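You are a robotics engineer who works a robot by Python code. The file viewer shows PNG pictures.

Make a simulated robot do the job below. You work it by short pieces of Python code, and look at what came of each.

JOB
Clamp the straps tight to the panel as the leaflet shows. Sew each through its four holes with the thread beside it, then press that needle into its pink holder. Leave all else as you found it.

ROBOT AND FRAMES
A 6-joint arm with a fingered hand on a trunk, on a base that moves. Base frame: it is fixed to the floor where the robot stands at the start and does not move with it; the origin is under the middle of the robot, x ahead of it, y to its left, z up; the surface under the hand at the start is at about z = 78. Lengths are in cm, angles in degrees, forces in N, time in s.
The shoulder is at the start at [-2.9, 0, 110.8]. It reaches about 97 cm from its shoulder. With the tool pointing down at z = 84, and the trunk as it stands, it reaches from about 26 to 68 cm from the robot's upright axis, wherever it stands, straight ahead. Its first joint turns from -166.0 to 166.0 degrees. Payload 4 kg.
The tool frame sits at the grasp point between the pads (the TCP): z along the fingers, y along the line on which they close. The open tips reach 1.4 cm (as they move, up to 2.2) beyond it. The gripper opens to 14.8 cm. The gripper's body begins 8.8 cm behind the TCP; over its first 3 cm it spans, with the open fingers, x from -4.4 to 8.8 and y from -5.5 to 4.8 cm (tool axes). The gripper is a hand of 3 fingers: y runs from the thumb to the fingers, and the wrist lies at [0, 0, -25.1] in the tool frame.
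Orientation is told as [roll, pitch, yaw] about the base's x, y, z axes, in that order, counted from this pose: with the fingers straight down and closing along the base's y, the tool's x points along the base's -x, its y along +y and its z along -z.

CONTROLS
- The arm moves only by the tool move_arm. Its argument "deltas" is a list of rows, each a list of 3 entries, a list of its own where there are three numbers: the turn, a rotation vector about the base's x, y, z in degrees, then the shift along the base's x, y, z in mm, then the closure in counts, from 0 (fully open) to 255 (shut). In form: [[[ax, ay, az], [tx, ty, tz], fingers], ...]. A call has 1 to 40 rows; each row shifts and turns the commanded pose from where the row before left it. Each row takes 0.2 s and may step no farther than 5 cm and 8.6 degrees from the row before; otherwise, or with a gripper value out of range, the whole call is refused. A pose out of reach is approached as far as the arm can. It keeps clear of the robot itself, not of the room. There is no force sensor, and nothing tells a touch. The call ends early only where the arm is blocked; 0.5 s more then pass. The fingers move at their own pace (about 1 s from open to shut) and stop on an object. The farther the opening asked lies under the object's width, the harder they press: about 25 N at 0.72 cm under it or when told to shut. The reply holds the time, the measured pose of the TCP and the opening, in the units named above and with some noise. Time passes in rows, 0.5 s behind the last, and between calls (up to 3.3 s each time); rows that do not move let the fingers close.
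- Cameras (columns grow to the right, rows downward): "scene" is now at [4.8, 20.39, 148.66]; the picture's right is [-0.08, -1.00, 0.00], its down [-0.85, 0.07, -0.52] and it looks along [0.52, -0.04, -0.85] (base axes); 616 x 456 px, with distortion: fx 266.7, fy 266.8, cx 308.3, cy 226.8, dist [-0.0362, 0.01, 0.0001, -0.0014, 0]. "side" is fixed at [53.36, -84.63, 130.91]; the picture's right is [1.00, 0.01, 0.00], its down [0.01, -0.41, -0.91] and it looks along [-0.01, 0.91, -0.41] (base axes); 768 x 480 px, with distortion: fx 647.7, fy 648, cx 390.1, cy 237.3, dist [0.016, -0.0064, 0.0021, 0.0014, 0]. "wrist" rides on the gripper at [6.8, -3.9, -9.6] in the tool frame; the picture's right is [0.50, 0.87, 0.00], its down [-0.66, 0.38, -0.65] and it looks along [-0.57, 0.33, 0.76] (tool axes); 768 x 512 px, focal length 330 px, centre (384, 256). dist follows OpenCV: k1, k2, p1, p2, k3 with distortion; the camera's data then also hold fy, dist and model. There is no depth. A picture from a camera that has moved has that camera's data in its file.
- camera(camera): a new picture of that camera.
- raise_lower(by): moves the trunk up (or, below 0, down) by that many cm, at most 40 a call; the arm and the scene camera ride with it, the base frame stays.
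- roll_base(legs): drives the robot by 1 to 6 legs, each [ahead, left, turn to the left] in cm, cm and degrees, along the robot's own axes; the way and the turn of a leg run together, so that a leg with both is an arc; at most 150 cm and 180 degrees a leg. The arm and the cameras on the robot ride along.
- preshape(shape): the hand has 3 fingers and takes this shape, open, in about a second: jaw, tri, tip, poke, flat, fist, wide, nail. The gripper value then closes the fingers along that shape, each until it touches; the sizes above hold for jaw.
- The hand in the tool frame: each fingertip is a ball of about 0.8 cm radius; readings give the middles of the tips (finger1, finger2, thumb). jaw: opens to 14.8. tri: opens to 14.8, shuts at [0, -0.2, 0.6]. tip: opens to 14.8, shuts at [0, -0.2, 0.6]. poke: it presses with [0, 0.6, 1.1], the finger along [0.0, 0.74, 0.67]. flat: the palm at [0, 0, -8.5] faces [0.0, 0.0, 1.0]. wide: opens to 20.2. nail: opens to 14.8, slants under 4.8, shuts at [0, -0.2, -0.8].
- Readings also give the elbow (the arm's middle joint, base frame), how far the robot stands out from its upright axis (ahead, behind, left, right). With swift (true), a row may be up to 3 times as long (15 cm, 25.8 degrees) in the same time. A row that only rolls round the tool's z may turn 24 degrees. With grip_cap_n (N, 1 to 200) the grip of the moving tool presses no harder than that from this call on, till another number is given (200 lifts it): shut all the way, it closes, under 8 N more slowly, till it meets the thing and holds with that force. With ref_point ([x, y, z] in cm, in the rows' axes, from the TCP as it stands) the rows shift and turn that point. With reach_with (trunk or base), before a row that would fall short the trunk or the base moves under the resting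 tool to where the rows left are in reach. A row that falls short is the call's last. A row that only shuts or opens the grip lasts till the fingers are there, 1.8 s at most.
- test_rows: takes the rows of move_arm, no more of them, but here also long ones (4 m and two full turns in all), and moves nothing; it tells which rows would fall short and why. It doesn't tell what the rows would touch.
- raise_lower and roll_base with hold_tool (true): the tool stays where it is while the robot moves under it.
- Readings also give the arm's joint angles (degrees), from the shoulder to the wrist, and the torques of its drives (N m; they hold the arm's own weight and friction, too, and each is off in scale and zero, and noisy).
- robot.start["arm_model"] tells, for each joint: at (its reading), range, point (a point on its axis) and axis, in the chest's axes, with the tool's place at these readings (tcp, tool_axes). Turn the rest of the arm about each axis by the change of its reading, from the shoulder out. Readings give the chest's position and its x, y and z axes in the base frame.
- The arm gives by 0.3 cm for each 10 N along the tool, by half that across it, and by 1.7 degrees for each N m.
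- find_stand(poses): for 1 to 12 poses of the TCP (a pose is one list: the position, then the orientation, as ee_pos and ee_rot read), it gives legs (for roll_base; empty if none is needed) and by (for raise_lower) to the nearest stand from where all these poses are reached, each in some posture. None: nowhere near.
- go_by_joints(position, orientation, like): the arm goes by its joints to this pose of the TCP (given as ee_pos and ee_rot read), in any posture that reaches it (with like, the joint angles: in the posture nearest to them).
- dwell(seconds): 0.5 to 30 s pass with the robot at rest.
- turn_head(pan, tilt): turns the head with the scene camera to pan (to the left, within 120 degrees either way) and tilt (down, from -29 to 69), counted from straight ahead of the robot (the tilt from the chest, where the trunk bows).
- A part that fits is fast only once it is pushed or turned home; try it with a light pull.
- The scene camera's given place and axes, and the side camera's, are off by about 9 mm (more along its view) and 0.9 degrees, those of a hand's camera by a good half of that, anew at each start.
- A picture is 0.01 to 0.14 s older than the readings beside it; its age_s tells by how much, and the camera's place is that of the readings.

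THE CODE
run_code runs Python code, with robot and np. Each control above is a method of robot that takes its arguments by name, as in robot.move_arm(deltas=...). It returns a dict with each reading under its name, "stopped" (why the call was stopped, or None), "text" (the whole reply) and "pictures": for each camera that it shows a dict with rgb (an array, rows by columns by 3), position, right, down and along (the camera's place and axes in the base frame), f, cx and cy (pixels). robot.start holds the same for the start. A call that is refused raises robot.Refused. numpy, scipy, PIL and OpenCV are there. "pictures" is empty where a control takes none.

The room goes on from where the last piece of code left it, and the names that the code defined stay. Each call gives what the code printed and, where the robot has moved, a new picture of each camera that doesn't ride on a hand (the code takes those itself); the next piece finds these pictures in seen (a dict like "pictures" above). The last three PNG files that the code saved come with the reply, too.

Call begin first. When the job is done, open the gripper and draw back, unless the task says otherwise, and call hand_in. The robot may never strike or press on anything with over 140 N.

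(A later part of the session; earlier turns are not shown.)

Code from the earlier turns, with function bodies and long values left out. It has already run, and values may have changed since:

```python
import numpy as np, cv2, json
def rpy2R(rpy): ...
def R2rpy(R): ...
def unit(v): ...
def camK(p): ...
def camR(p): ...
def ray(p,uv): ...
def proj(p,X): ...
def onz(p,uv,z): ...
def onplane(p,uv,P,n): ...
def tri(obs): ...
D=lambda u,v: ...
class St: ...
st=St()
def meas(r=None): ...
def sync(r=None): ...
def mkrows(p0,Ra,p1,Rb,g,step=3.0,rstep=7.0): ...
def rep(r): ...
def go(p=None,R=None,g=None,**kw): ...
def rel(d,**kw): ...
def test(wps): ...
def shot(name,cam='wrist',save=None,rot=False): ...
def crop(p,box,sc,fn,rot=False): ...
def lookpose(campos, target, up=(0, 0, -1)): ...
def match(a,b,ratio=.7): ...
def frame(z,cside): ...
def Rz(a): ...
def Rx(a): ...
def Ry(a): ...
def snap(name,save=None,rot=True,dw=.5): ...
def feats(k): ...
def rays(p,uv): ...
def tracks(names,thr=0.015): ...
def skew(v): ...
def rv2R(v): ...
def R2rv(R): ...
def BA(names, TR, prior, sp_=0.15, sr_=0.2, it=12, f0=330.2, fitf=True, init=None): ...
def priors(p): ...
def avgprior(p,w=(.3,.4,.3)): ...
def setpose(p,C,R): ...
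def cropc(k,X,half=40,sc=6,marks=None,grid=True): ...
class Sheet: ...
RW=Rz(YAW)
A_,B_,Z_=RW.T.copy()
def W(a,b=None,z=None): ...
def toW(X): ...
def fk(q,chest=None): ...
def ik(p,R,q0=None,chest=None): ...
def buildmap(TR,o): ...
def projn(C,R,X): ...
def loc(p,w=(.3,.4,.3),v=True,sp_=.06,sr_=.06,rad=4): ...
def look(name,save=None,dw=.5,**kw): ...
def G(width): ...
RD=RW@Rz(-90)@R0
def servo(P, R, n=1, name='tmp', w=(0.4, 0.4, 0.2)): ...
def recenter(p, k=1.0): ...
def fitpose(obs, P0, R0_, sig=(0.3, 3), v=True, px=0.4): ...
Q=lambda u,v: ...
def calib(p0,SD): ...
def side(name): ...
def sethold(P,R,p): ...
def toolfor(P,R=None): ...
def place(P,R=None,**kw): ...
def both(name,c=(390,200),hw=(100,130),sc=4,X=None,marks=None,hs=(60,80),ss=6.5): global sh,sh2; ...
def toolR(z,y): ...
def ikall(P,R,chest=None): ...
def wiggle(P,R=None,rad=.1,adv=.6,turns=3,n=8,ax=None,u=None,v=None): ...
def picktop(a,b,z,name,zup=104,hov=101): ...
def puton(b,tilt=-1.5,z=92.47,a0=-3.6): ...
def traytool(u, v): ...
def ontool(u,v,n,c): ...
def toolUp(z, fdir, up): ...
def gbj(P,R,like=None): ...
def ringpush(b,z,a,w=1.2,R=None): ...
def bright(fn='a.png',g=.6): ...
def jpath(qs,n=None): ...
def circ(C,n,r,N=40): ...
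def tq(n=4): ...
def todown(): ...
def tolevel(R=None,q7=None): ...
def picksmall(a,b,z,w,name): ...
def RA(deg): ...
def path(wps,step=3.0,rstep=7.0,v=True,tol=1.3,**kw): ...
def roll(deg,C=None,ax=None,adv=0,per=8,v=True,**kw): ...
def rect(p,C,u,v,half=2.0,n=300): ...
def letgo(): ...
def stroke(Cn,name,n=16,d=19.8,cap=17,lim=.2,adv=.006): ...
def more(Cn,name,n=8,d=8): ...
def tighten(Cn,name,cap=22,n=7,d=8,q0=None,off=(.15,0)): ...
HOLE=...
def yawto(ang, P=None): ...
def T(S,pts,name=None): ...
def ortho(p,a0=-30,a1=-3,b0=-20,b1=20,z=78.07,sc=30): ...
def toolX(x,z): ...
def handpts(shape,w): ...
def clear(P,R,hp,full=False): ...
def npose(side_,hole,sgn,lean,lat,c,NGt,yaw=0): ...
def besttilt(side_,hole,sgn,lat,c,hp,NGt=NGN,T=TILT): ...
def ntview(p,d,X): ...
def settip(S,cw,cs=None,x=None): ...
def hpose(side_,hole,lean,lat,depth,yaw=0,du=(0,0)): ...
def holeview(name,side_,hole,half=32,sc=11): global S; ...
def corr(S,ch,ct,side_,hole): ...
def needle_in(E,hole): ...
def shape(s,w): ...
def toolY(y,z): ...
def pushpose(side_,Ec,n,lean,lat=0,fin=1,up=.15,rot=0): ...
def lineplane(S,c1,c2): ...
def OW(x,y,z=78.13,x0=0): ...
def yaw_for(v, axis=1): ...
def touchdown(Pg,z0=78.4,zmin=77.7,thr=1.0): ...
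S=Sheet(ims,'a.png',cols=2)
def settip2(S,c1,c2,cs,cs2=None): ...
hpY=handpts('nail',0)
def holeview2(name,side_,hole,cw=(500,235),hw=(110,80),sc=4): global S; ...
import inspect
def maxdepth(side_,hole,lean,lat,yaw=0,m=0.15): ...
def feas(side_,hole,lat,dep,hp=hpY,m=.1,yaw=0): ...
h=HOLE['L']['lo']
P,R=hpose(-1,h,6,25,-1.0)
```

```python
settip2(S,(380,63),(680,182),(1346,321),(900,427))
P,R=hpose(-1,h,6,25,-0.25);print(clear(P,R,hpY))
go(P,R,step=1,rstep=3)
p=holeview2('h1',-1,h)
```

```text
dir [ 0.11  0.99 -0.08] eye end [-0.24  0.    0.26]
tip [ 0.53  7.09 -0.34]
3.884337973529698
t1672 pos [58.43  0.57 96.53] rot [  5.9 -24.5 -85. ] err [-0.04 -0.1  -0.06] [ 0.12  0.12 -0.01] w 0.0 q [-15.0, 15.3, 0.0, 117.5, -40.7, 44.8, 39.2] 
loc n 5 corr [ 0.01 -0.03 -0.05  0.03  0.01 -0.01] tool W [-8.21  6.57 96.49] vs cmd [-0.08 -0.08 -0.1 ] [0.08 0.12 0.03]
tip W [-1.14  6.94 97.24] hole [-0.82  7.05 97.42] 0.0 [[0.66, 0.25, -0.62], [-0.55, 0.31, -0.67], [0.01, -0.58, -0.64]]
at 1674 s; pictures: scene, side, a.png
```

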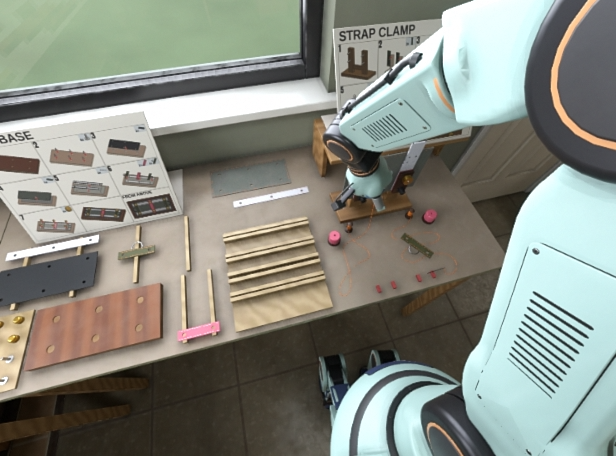

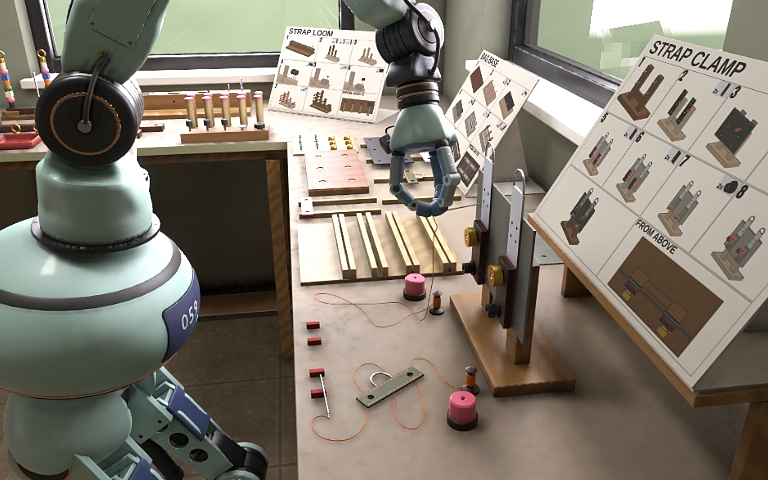

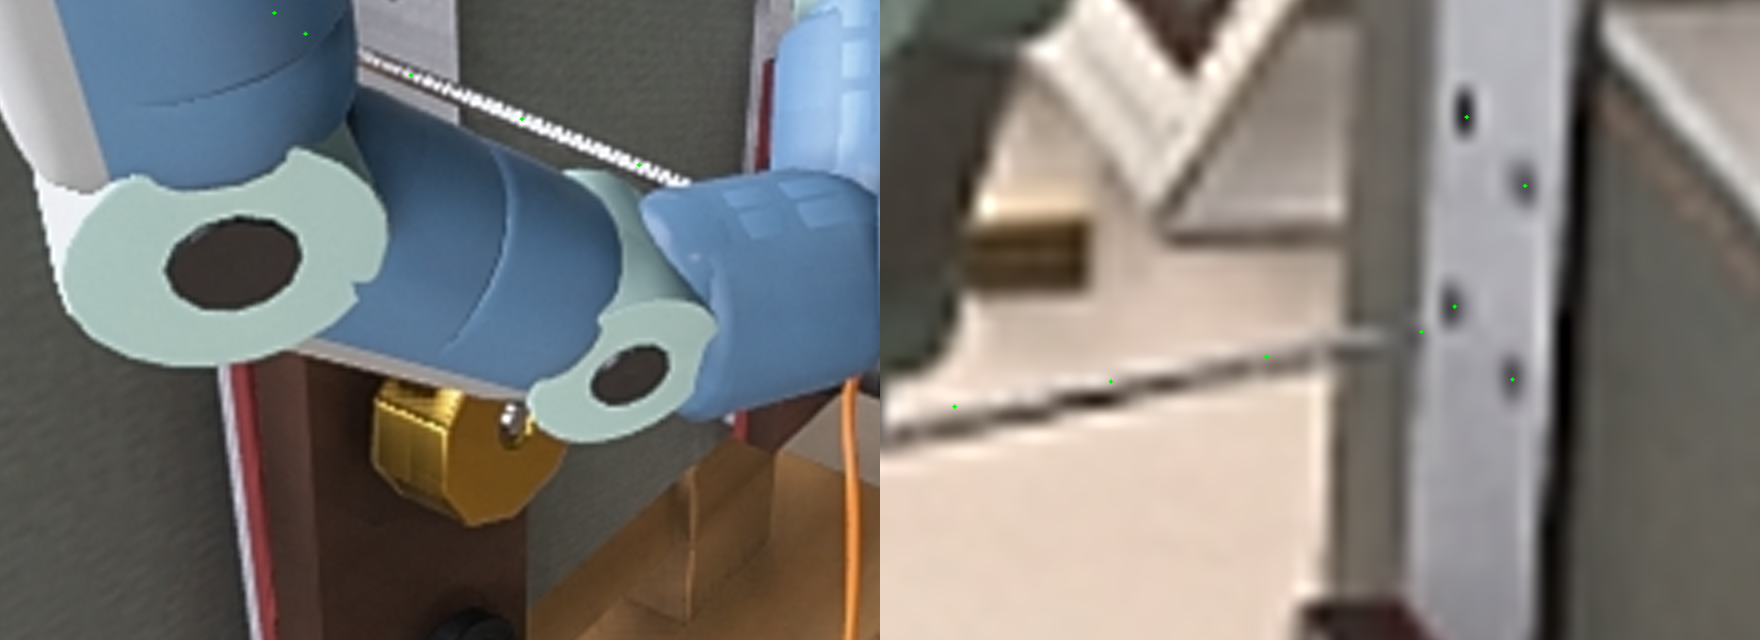

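```python
du=(0.04,0.17)
go(*hpose(-1,h,6,25,-0.2,du=du),step=.5,v=False);t0=tq(2)
p=holeview2('h1',-1,h);im0=cv2.imread('a.png')
go(*hpose(-1,h,6,25,0.35,du=du),step=.15,v=False);print(tq(2)-t0)
p=holeview2('h1',-1,h);im1=cv2.imread('a.png')
cv2.imwrite('b.png',im0)
```

```text
loc n 2 corr [ 0.    0.01 -0.04  0.01  0.02  0.01] tool W [-8.13  6.66 96.67] vs cmd [-0.04 -0.03 -0.09] [0.06 0.12 0.04]
tip W [-1.06  7.03 97.42] hole [-0.82  7.05 97.42] 0.0 [[0.66, 0.25, -0.62], [-0.55, 0.31, -0.67], [0.01, -0.58, -0.64]]
[ 0.23 -0.19  0.09  0.19 -0.02 -0.01 -0.  ]
loc n 1 corr [ 0.02  0.03 -0.01 -0.    0.    0.03] tool W [-7.59  6.62 96.77] vs cmd [-0.05 -0.1  -0.05] [0.06 0.09 0.04]
tip W [-0.52  6.99 97.52] hole [-0.82  7.05 97.42] 0.0 [[0.66, 0.25, -0.62], [-0.55, 0.31, -0.67], [0.01, -0.58, -0.64]]
at 1683 s; pictures: scene, side, a.png, b.png
```

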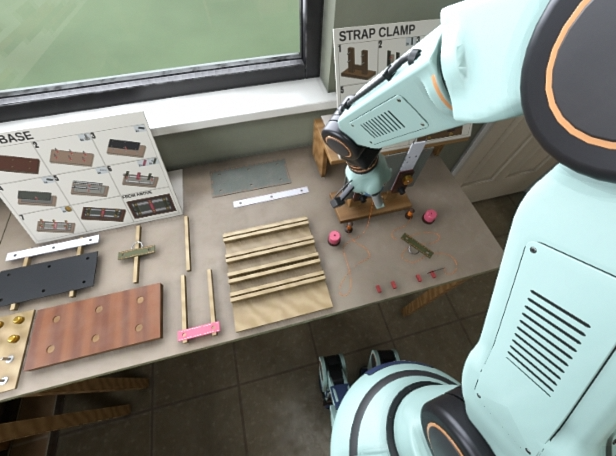

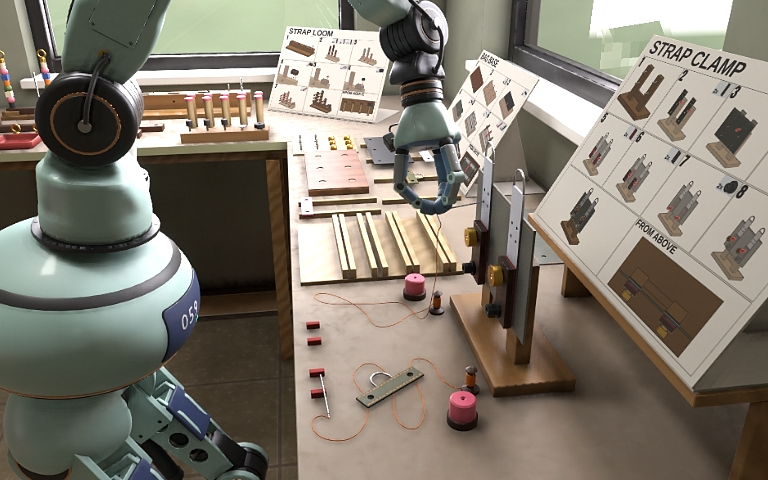

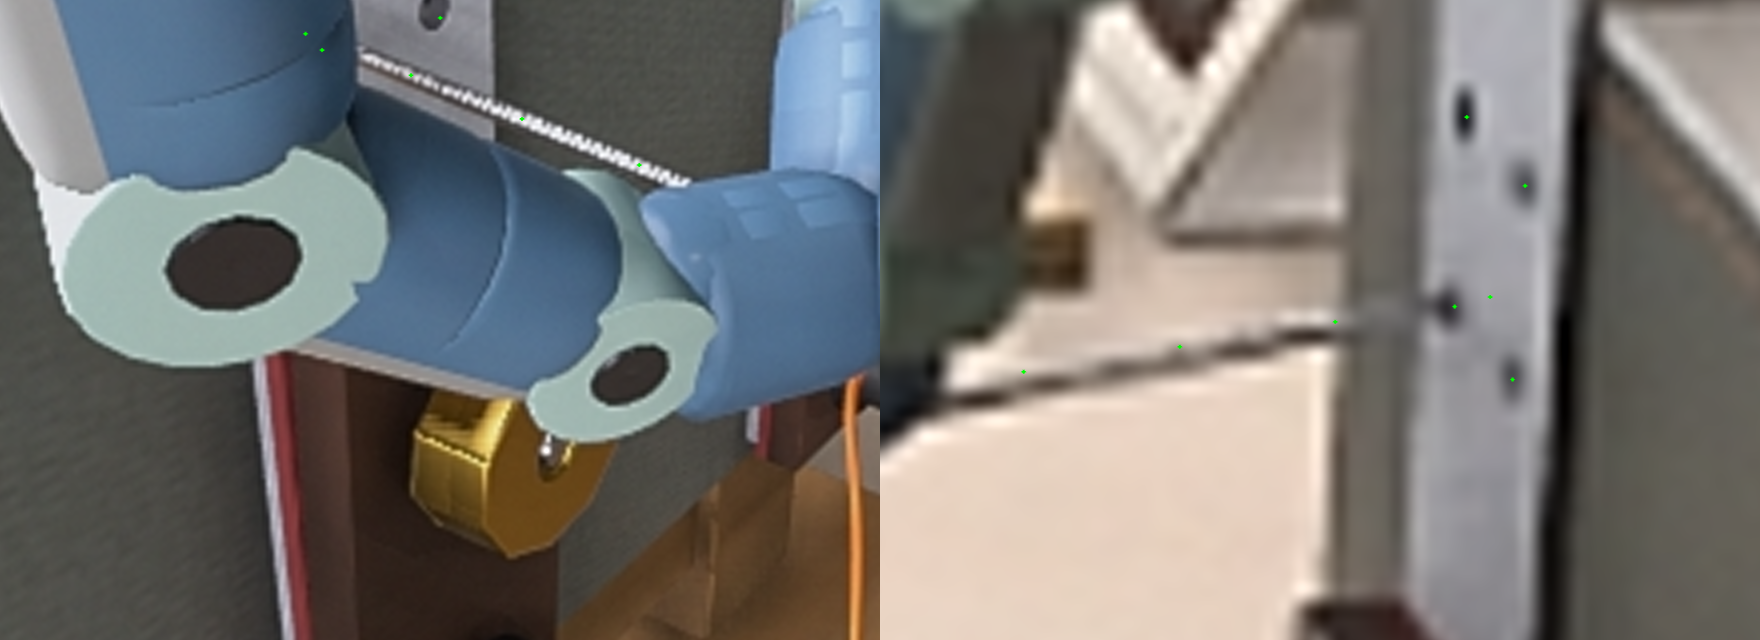

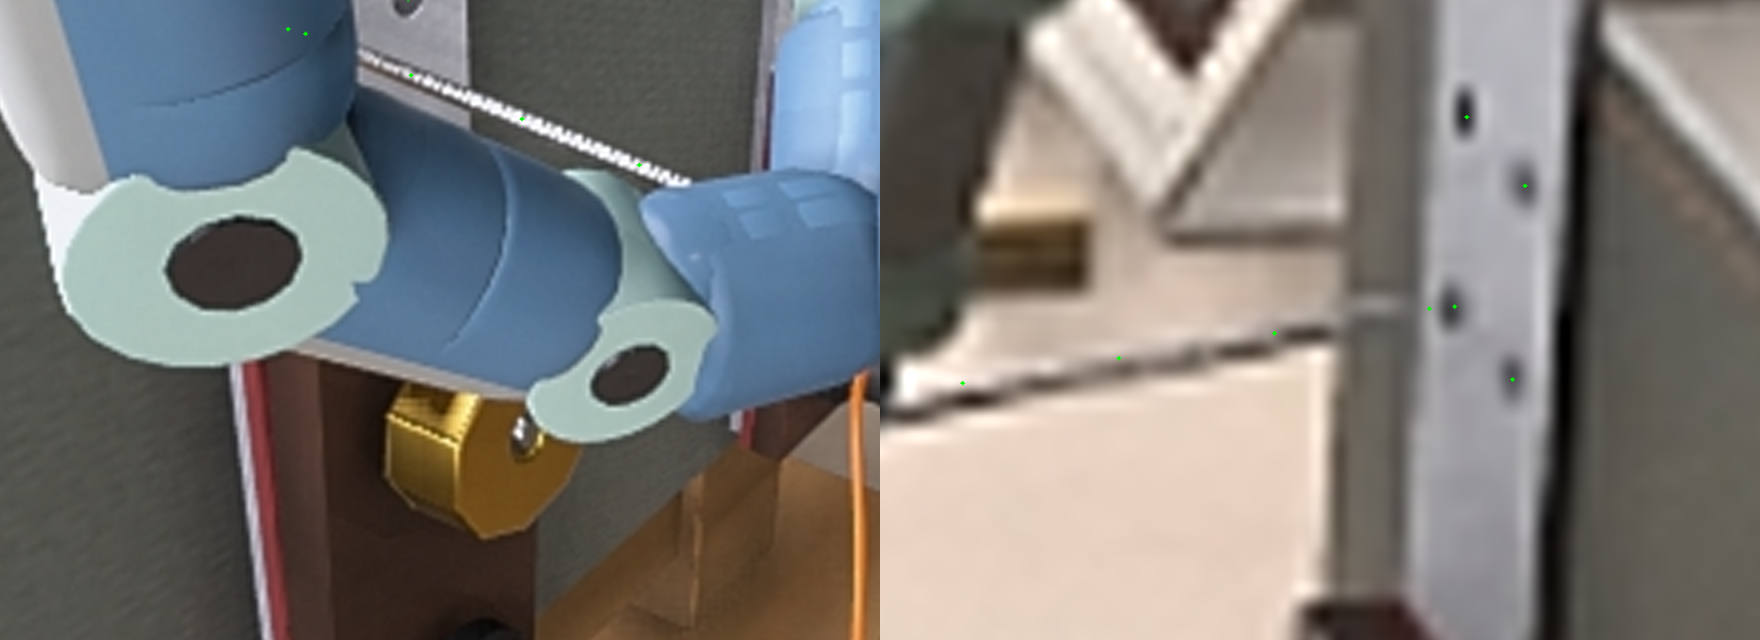

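```python
st.ng=np.array([-.15,-.05,.15])
hpO=handpts('nail',1.0)
du=(0.04,0.1)
plan=[(1.0,8),(2.0,8),(3.0,10),(3.7,13),(4.2,15)]
for d,l in plan:
    P,R=hpose(-1,h,l,25,d,du=du);print(d,l,np.round(toW(P),2),round(clear(P,R,hpY),2),round(clear(P,R,hpO),2),np.round(R[:,2]@RW,2))
t0=tq(2)
path([(*hpose(-1,h,l,25,d,du=du),None) for d,l in plan[:3]],step=.25,rstep=1.5);print(tq(2)-t0)
p=holeview2('h1',-1,h)
```

```text
1.0 8 [-6.89  6.9  96.76] 2.79 2.79 [ 0.07 -0.42 -0.9 ]
2.0 8 [-5.9   6.95 96.89] 1.92 1.9 [ 0.07 -0.42 -0.9 ]
3.0 10 [-4.89  6.95 96.87] 1.17 1.19 [ 0.11 -0.42 -0.9 ]
3.7 13 [-4.17  6.91 96.8 ] 0.76 0.67 [ 0.16 -0.42 -0.89]
4.2 15 [-3.66  6.91 96.79] 0.43 0.32 [ 0.19 -0.41 -0.89]
t1689 pos [61.4   1.35 96.67] rot [  8.6 -24.4 -86.5] err [-0.22 -0.15 -0.2 ] [-0.09 -0.05 -0.13] w 0.0 q [-15.3, 17.8, 0.0, 112.8, -41.3, 45.0, 40.1] 
[-0.13 -0.58 -0.01 -0.25  0.   -0.   -0.02]
loc n 0 corr [-0. -0. -0. -0.  0. -0.] tool W [-5.02  6.88 96.76] vs cmd [-0.13 -0.07 -0.11] [-0.08 -0.05 -0.04]
tip W [ 2.01  7.2  97.81] hole [-0.82  7.05 97.42] 0.0 [[0.51, 0.31, -0.59], [-0.52, 0.42, -0.79], [0.04, -0.46, -0.64]]
at 1691 s; pictures: scene, side, a.png
```

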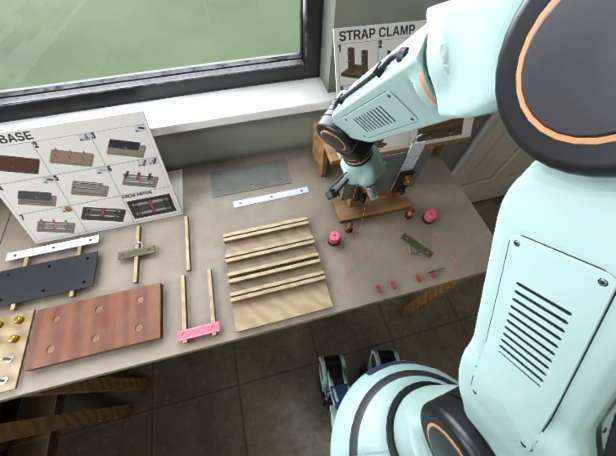

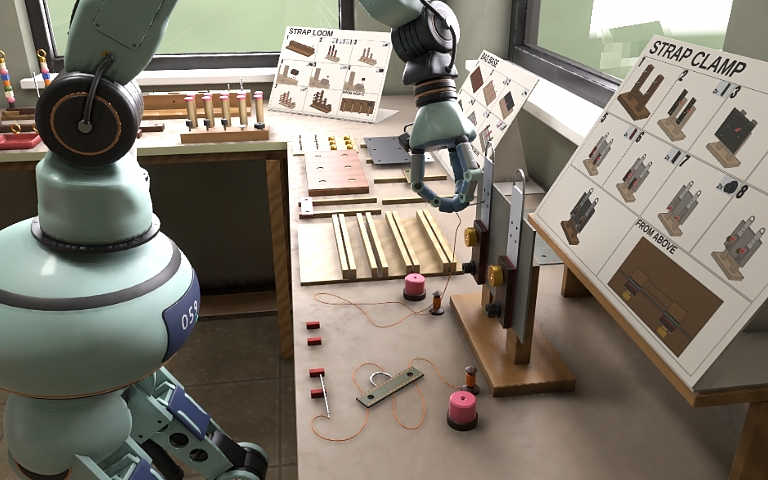

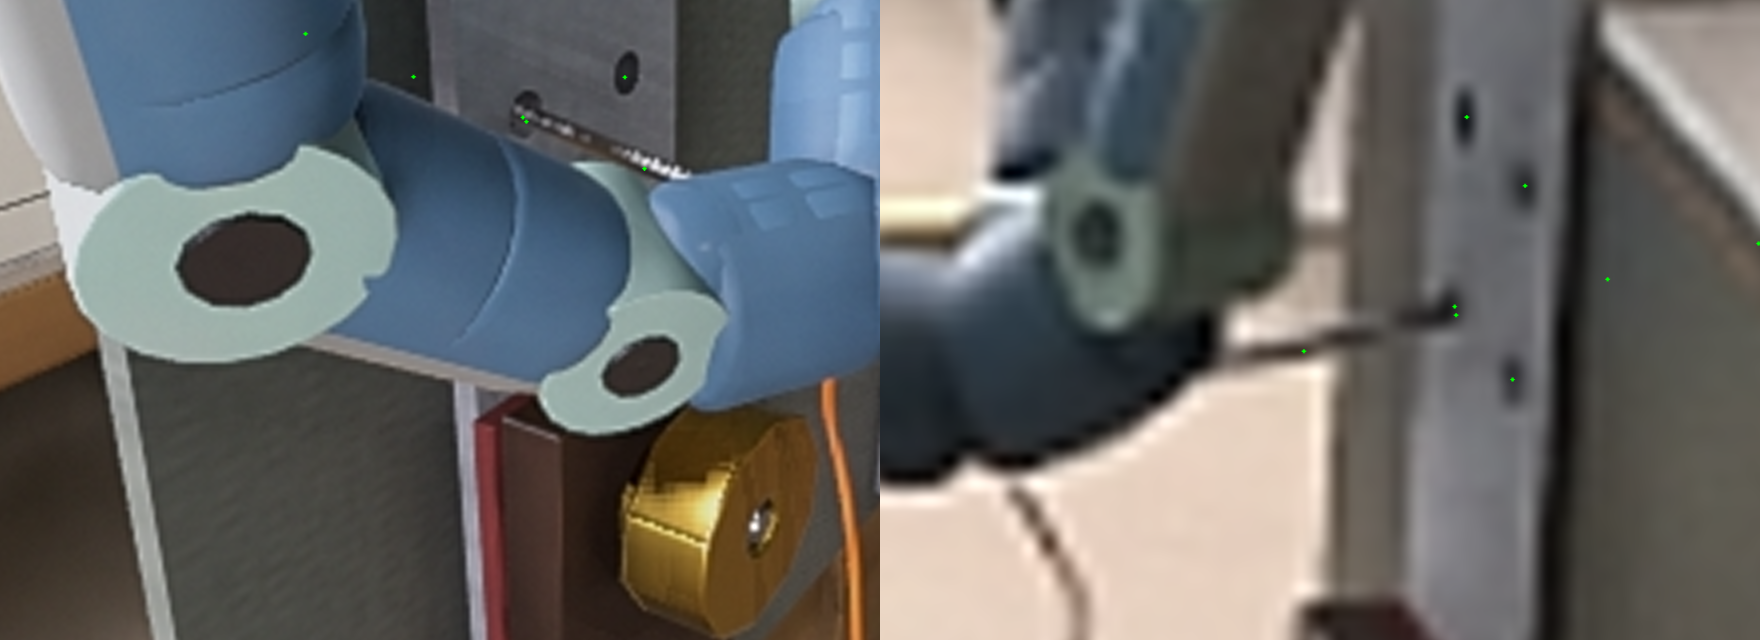

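```python
du=(0.07,0.15)
t0=tq(2)
path([(*hpose(-1,h,l,25,d,du=du),None) for d,l in [(3.7,12),(4.3,14)]],step=.2,rstep=1.);print(tq(2)-t0)
p=holeview2('h1',-1,h,cw=(430,210),hw=(110,80))
```

```text
t1694 pos [62.65  1.59 96.93] rot [ 12.5 -24.3 -86.4] err [-0.26 -0.15  0.01] [-0.36 -0.02 -0.13] w 0.0 q [-15.3, 17.4, 0.0, 113.7, -45.0, 41.5, 43.2] 
[ 0.13 -0.08 -0.03 -0.23 -0.02 -0.04 -0.02]
loc n 2 corr [ 0.02  0.02 -0.02  0.02  0.01  0.01] tool W [-3.72  6.95 96.89] vs cmd [-0.15 -0.02 -0.03] [-0.22  0.   -0.1 ]
tip W [ 3.22  7.48 98.38] hole [-0.82  7.05 97.42] 0.0 [[0.45, 0.28, -0.7], [-0.52, 0.42, -0.79], [0.04, -0.46, -0.64]]
at 1696 s; pictures: scene, side, a.png
```

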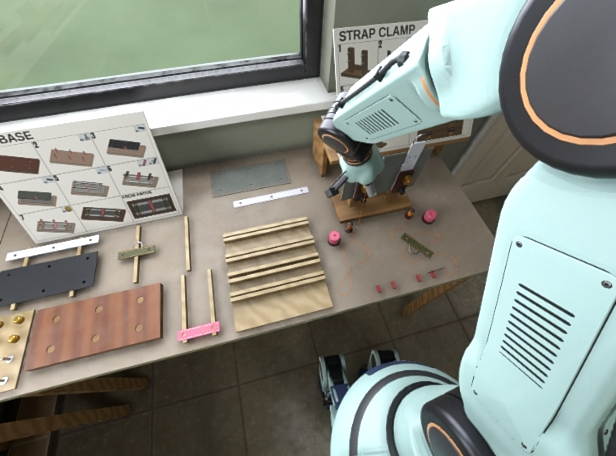

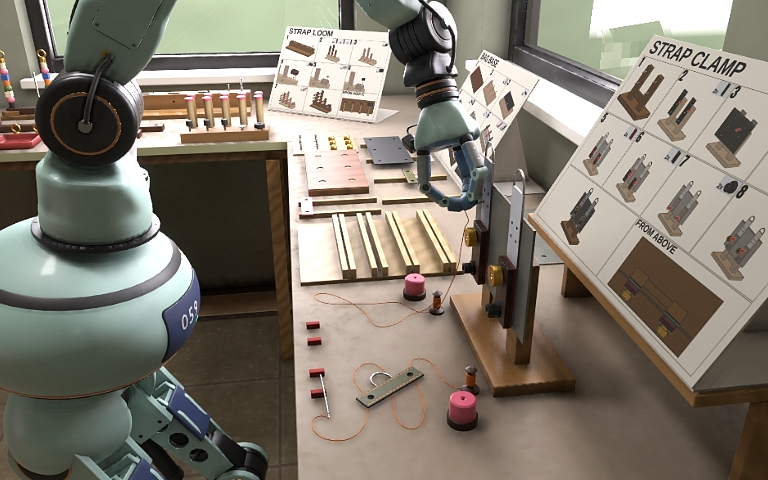

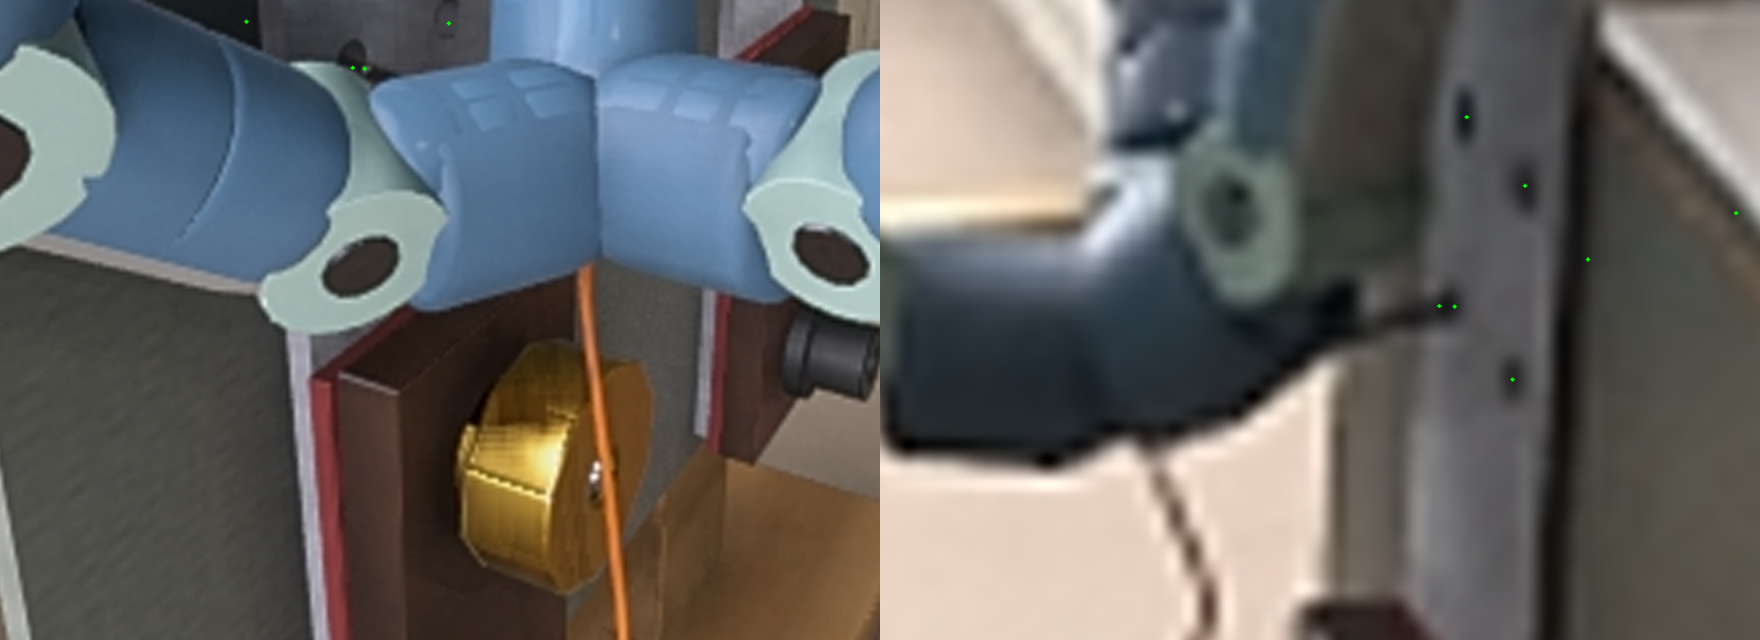

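```python
go(g=G(.5),v=False);go(g=G(1.2),v=False);tq(1)
p=holeview2('h1',-1,h,cw=(430,210),hw=(110,80));cv2.imwrite('b.png',cv2.imread('a.png'))
go(st.p-st.R[:,2]*2.0-A_*.3,step=.3,v=False)
go(st.p-st.R[:,2]*1.5-A_*2.5,step=1,v=False)
p=look('h2');d=side('h2s');H=W(-.82,*h)
S=Sheet([cropc(p,H,(110,80),4),cropc(d,H,(36,26),12)],'a.png')
```

```text
loc n 3 corr [ 0.03  0.02 -0.05  0.02  0.02  0.02] tool W [-3.71  6.95 96.86] vs cmd [-0.14 -0.02 -0.06] [-0.21  0.01 -0.09]
tip W [ 3.23  7.48 98.35] hole [-0.82  7.05 97.42] 1.27 [[1.21, 0.69, -0.86], [-1.29, 0.59, -0.74], [0.03, -1.38, -0.8]]
loc n 1 corr [-0.   -0.01 -0.01 -0.    0.01 -0.  ] tool W [-7.04  8.47 99.91] vs cmd [-0.05  0.04 -0.13] [-0.2   0.02 -0.11]
Traceback (most recent call last):
  File "code196", line 7, in <module>
    S=Sheet([cropc(p,H,(110,80),4),cropc(d,H,(36,26),12)],'a.png')
  File "code13", line 30, in __init__
    for i,it in enumerate(items): im[i//cols*s.h:(i//cols+1)*s.h,i%cols*s.w:(i%cols+1)*s.w]=it[0]
                                  ~~^^^^^^^^^^^^^^^^^^^^^^^^^^^^^^^^^^^^^^^^^^^^^^^^^^^^^^^
ValueError: could not broadcast input array from shape (624,864,3) into shape (640,880,3)
at 1702 s; pictures: scene, side, a.png, b.png
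```

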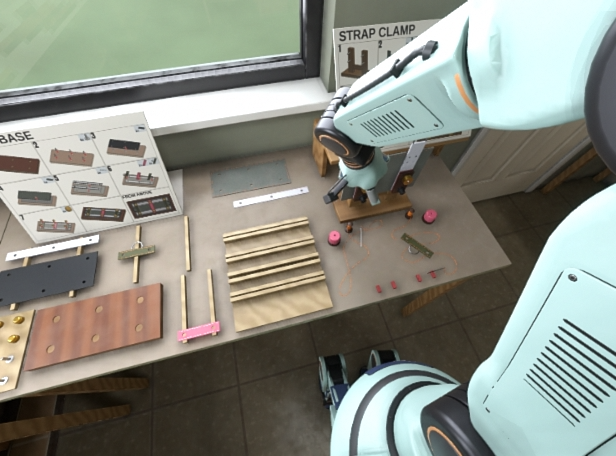

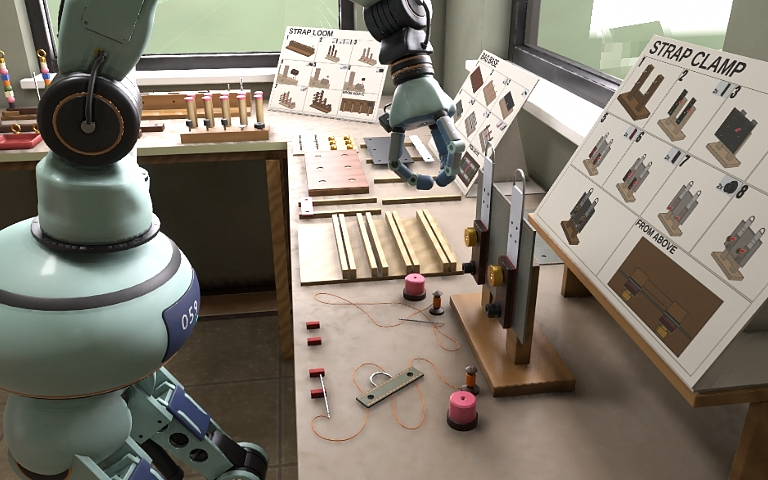

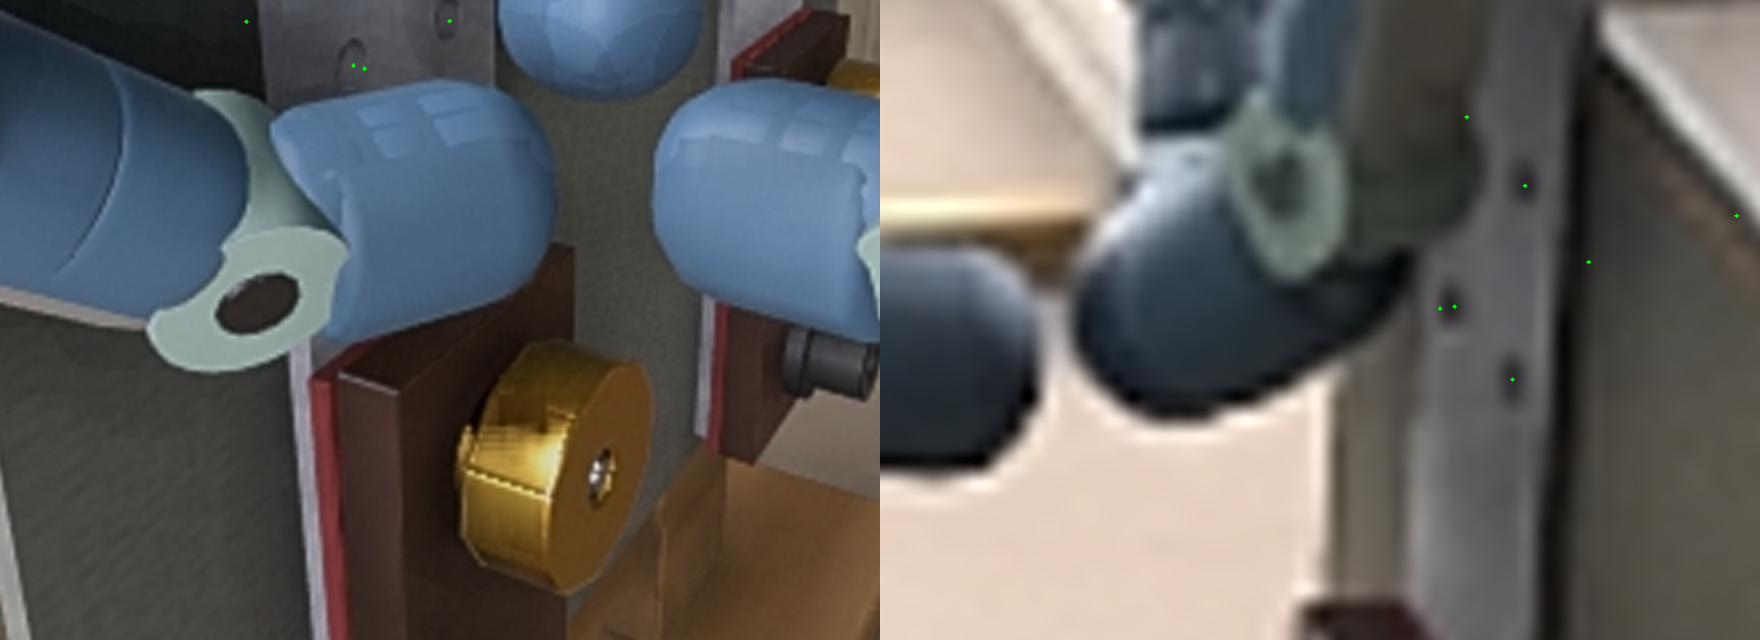

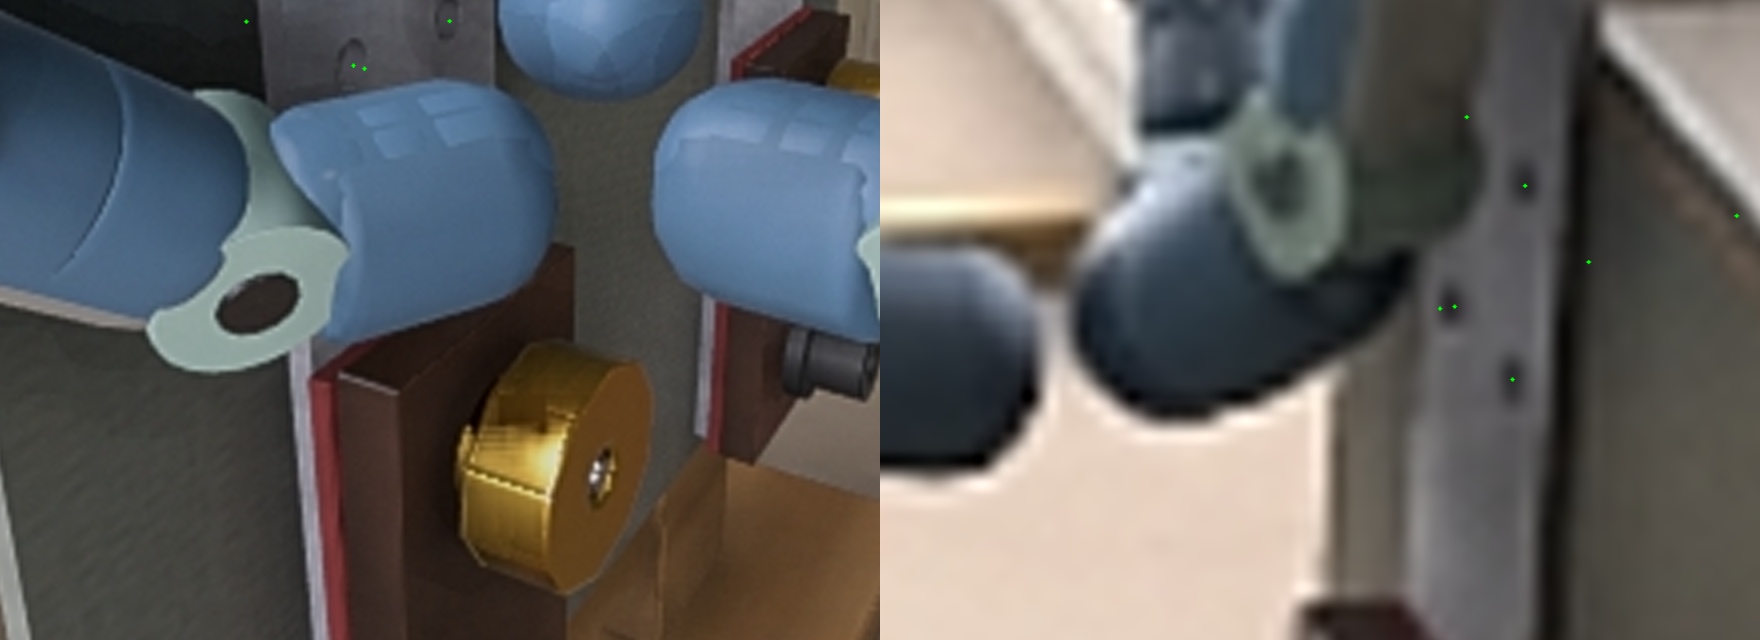

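```python
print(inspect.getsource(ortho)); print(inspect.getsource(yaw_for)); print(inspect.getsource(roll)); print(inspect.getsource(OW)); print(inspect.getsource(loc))
go(W(-13,7,97),RD,G(1.7),v=False)
go(W(-14,3,90),RD)
p=look('t1');d=side('t1s')
im=ortho(p);cv2.imwrite('a.png',cv2.cvtColor(im,cv2.COLOR_RGB2BGR))
cv2.imwrite('b.png',cv2.cvtColor(cropc(d,W(-10,6,78),(70,45),10)[0],cv2.COLOR_RGB2BGR))
```

```text
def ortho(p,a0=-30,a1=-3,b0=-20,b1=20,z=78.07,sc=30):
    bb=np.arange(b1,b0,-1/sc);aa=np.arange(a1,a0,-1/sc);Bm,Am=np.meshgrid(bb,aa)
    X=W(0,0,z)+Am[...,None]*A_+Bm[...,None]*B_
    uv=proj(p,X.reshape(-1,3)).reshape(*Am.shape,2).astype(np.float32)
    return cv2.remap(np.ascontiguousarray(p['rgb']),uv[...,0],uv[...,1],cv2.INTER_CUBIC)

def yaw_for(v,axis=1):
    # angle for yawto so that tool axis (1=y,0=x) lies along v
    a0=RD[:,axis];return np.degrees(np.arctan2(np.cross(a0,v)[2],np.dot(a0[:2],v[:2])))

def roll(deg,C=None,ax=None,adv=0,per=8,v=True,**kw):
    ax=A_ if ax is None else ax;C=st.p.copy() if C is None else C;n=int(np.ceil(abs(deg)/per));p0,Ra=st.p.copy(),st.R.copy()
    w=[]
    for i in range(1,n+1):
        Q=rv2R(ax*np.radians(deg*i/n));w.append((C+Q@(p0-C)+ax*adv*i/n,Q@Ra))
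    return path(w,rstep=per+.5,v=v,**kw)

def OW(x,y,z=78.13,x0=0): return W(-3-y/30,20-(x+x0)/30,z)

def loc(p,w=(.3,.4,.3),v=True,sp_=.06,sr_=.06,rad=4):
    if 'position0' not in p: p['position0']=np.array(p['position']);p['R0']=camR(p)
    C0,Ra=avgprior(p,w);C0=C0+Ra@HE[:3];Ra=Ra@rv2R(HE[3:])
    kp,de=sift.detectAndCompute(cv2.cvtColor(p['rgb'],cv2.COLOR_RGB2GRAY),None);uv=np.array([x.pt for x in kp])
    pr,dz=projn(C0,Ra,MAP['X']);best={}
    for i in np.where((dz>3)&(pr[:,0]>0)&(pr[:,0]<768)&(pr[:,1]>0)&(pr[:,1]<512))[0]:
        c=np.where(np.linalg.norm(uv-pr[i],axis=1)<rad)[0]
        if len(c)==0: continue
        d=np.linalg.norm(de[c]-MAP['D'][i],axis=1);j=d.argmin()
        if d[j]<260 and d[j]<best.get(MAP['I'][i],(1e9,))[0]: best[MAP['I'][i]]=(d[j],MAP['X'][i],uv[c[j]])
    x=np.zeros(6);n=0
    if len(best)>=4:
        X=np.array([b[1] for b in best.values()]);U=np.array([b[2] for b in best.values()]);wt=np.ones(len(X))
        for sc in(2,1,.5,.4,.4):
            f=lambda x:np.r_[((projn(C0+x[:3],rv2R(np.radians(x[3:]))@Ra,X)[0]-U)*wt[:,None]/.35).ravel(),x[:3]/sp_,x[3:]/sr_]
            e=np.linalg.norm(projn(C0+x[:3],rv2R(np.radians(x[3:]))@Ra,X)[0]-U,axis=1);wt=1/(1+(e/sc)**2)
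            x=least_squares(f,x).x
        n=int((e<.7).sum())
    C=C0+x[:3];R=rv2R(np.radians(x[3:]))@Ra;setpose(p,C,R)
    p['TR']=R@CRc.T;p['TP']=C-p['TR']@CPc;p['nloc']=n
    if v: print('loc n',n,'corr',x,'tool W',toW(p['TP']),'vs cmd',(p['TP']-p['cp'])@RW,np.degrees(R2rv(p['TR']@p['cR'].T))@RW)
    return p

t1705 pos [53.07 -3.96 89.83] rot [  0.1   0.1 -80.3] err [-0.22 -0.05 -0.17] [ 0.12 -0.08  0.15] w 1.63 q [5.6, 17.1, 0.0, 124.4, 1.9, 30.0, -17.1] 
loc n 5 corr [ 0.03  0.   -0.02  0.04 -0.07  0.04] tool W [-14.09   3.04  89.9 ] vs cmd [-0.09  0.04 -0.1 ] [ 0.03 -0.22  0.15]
at 1705 s; pictures: scene, side, a.png, b.png
```

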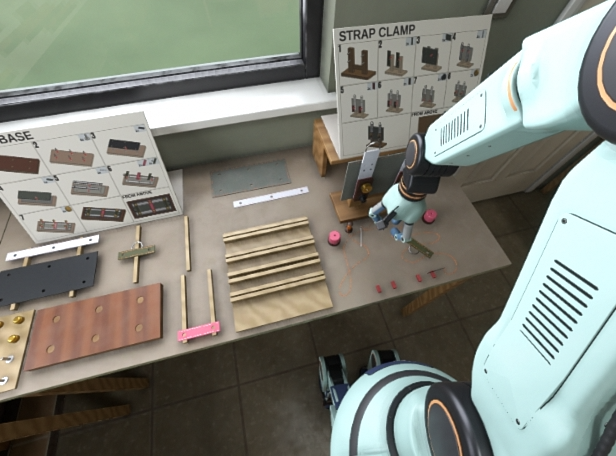

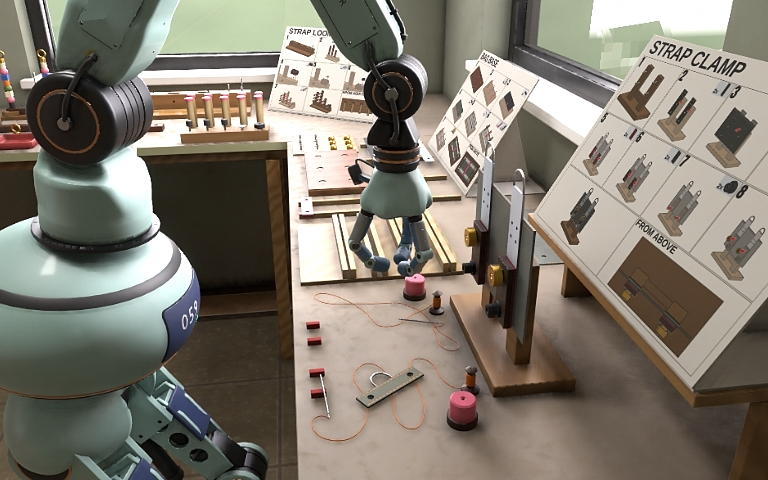

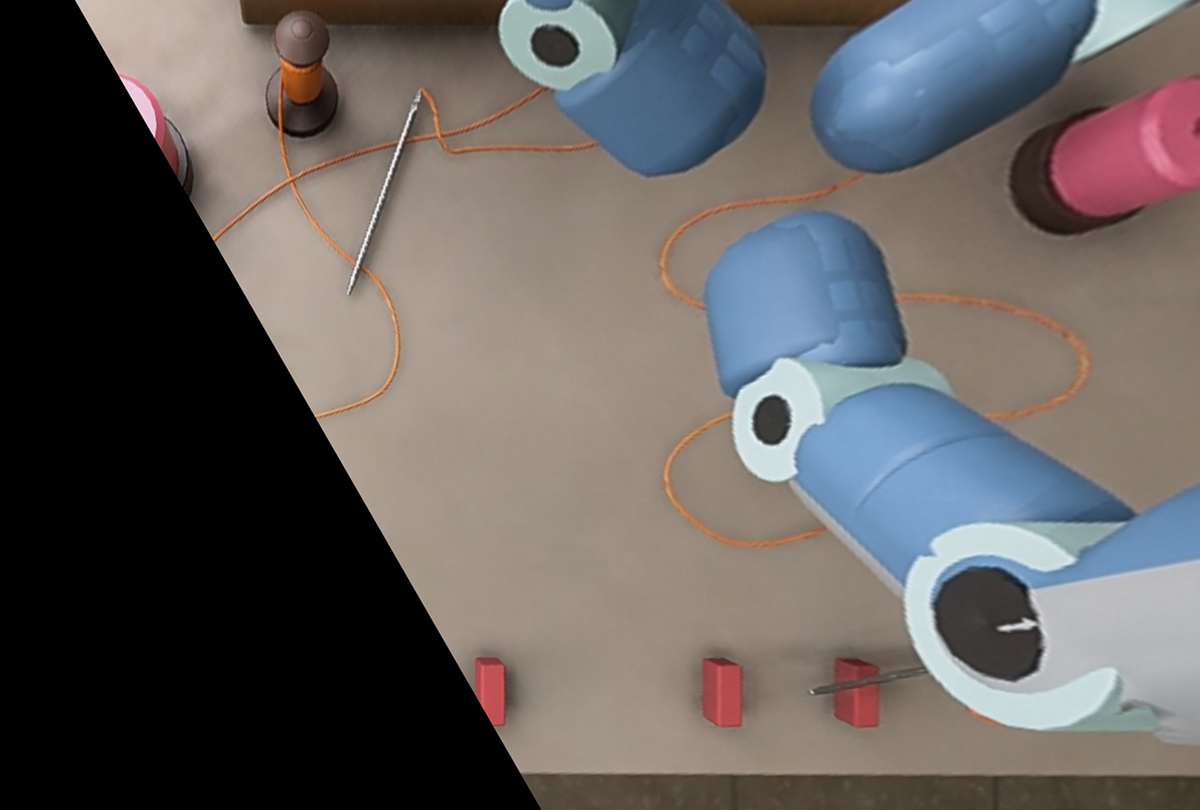

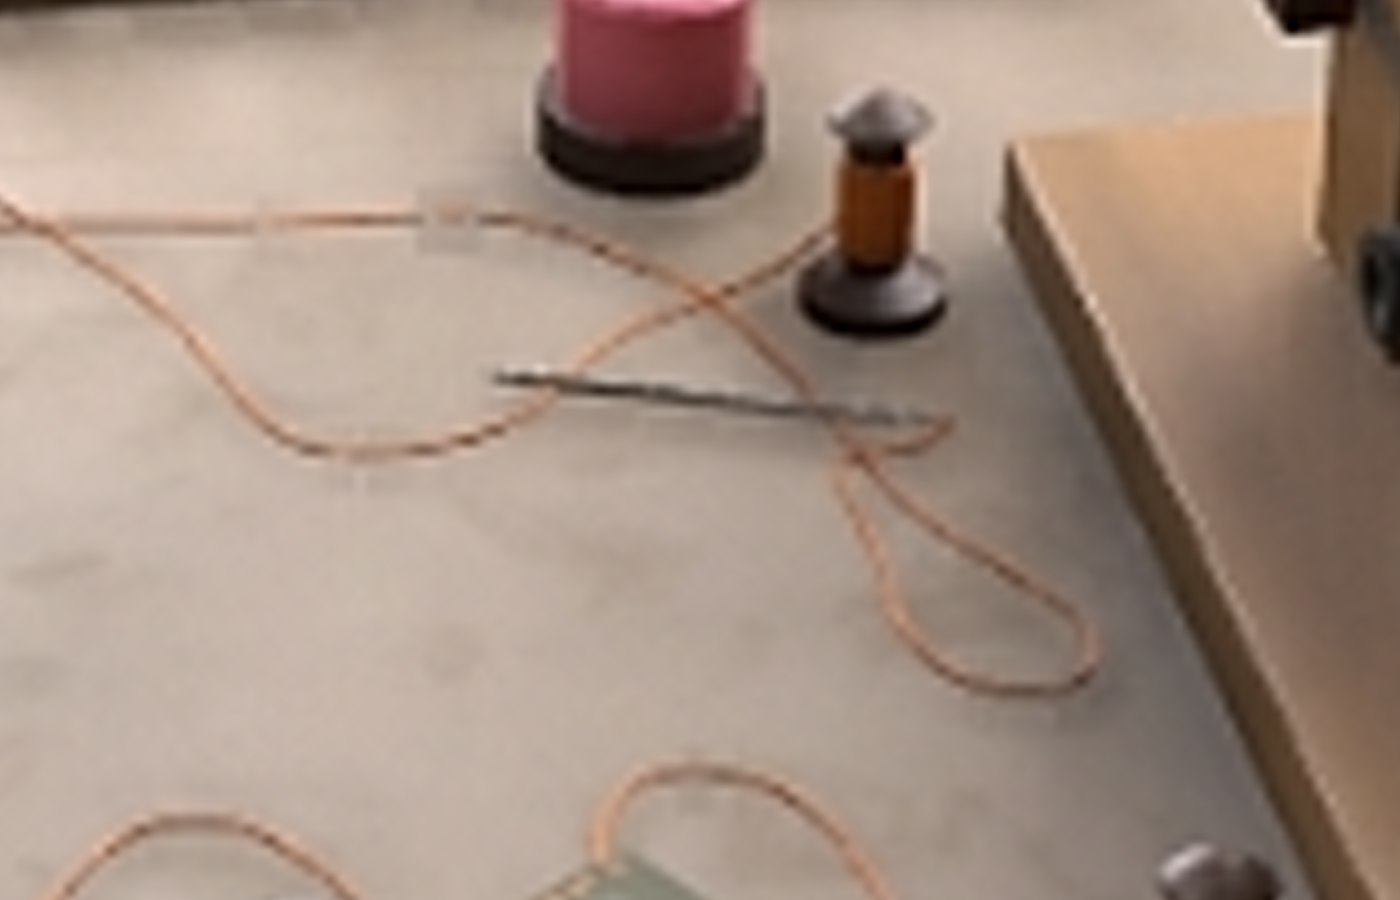

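```python
im2,M2,_=cropc(d,W(-10,6,78),(70,45),10)
def sclick(M,x,y): return M[:,:2]@np.array([x,y])+M[:,2]
T,e1=tri([(p,proj(p,OW(348,294,78.07))),(d,sclick(M2,497,377))]);E,e2=tri([(p,proj(p,OW(420,92,78.07))),(d,sclick(M2,945,420))])
print(toW(T),e1,toW(E),e2,np.linalg.norm(T-E))
v=unit((E-T)*[1,1,0]);ang=yaw_for(v);print(ang)
Rg=Rz(ang)@RD;Pg=T+v*.25
hpW=handpts('nail',1.7);print(clear(np.r_[Pg[:2],78.2],Rg,hpW,full=True))
go(np.r_[Pg[:2],84],Rg,v=False)
go(np.r_[Pg[:2],80.2],Rg)
p=look('t2');d=side('t2s')
S=Sheet([cropc(p,(T+E)/2-v*1.5,(110,80),4,marks=[T,E]),cropc(d,(T+E)/2,(44,32),10,marks=[T,E])],'a.png')
```

```text
[-12.75   8.4   78.11] [array([0.9, 0.7]), array([-0.4,  0.1])] [-6.16  6.03 78.22] [array([-0., -0.]), array([ 0., -0.])] 7.005843916101049
-19.800626890929134
(np.float64(0.2089957414621173), array([ 4.66,  2.69, -3.57,  0.8 ]), array([-7.6, -5.2,  8.8, 11.2, 78. , 81.6]), np.float64(13.146522520762232))
t1707 pos [53.79  1.46 80.32] rot [   0.     0.1 -100.3] err [-0.08 -0.12  0.12] [ 0.1  -0.02 -0.05] w 1.63 q [-2.3, 31.3, 0.0, 123.1, -1.1, 17.0, 13.3] 
loc n 0 corr [0. 0. 0. 0. 0. 0.] tool W [-12.54   8.26  80.24] vs cmd [-0.03 -0.06  0.04] [ 0.05 -0.12 -0.01]
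at 1708 s; pictures: scene, side, a.png
```

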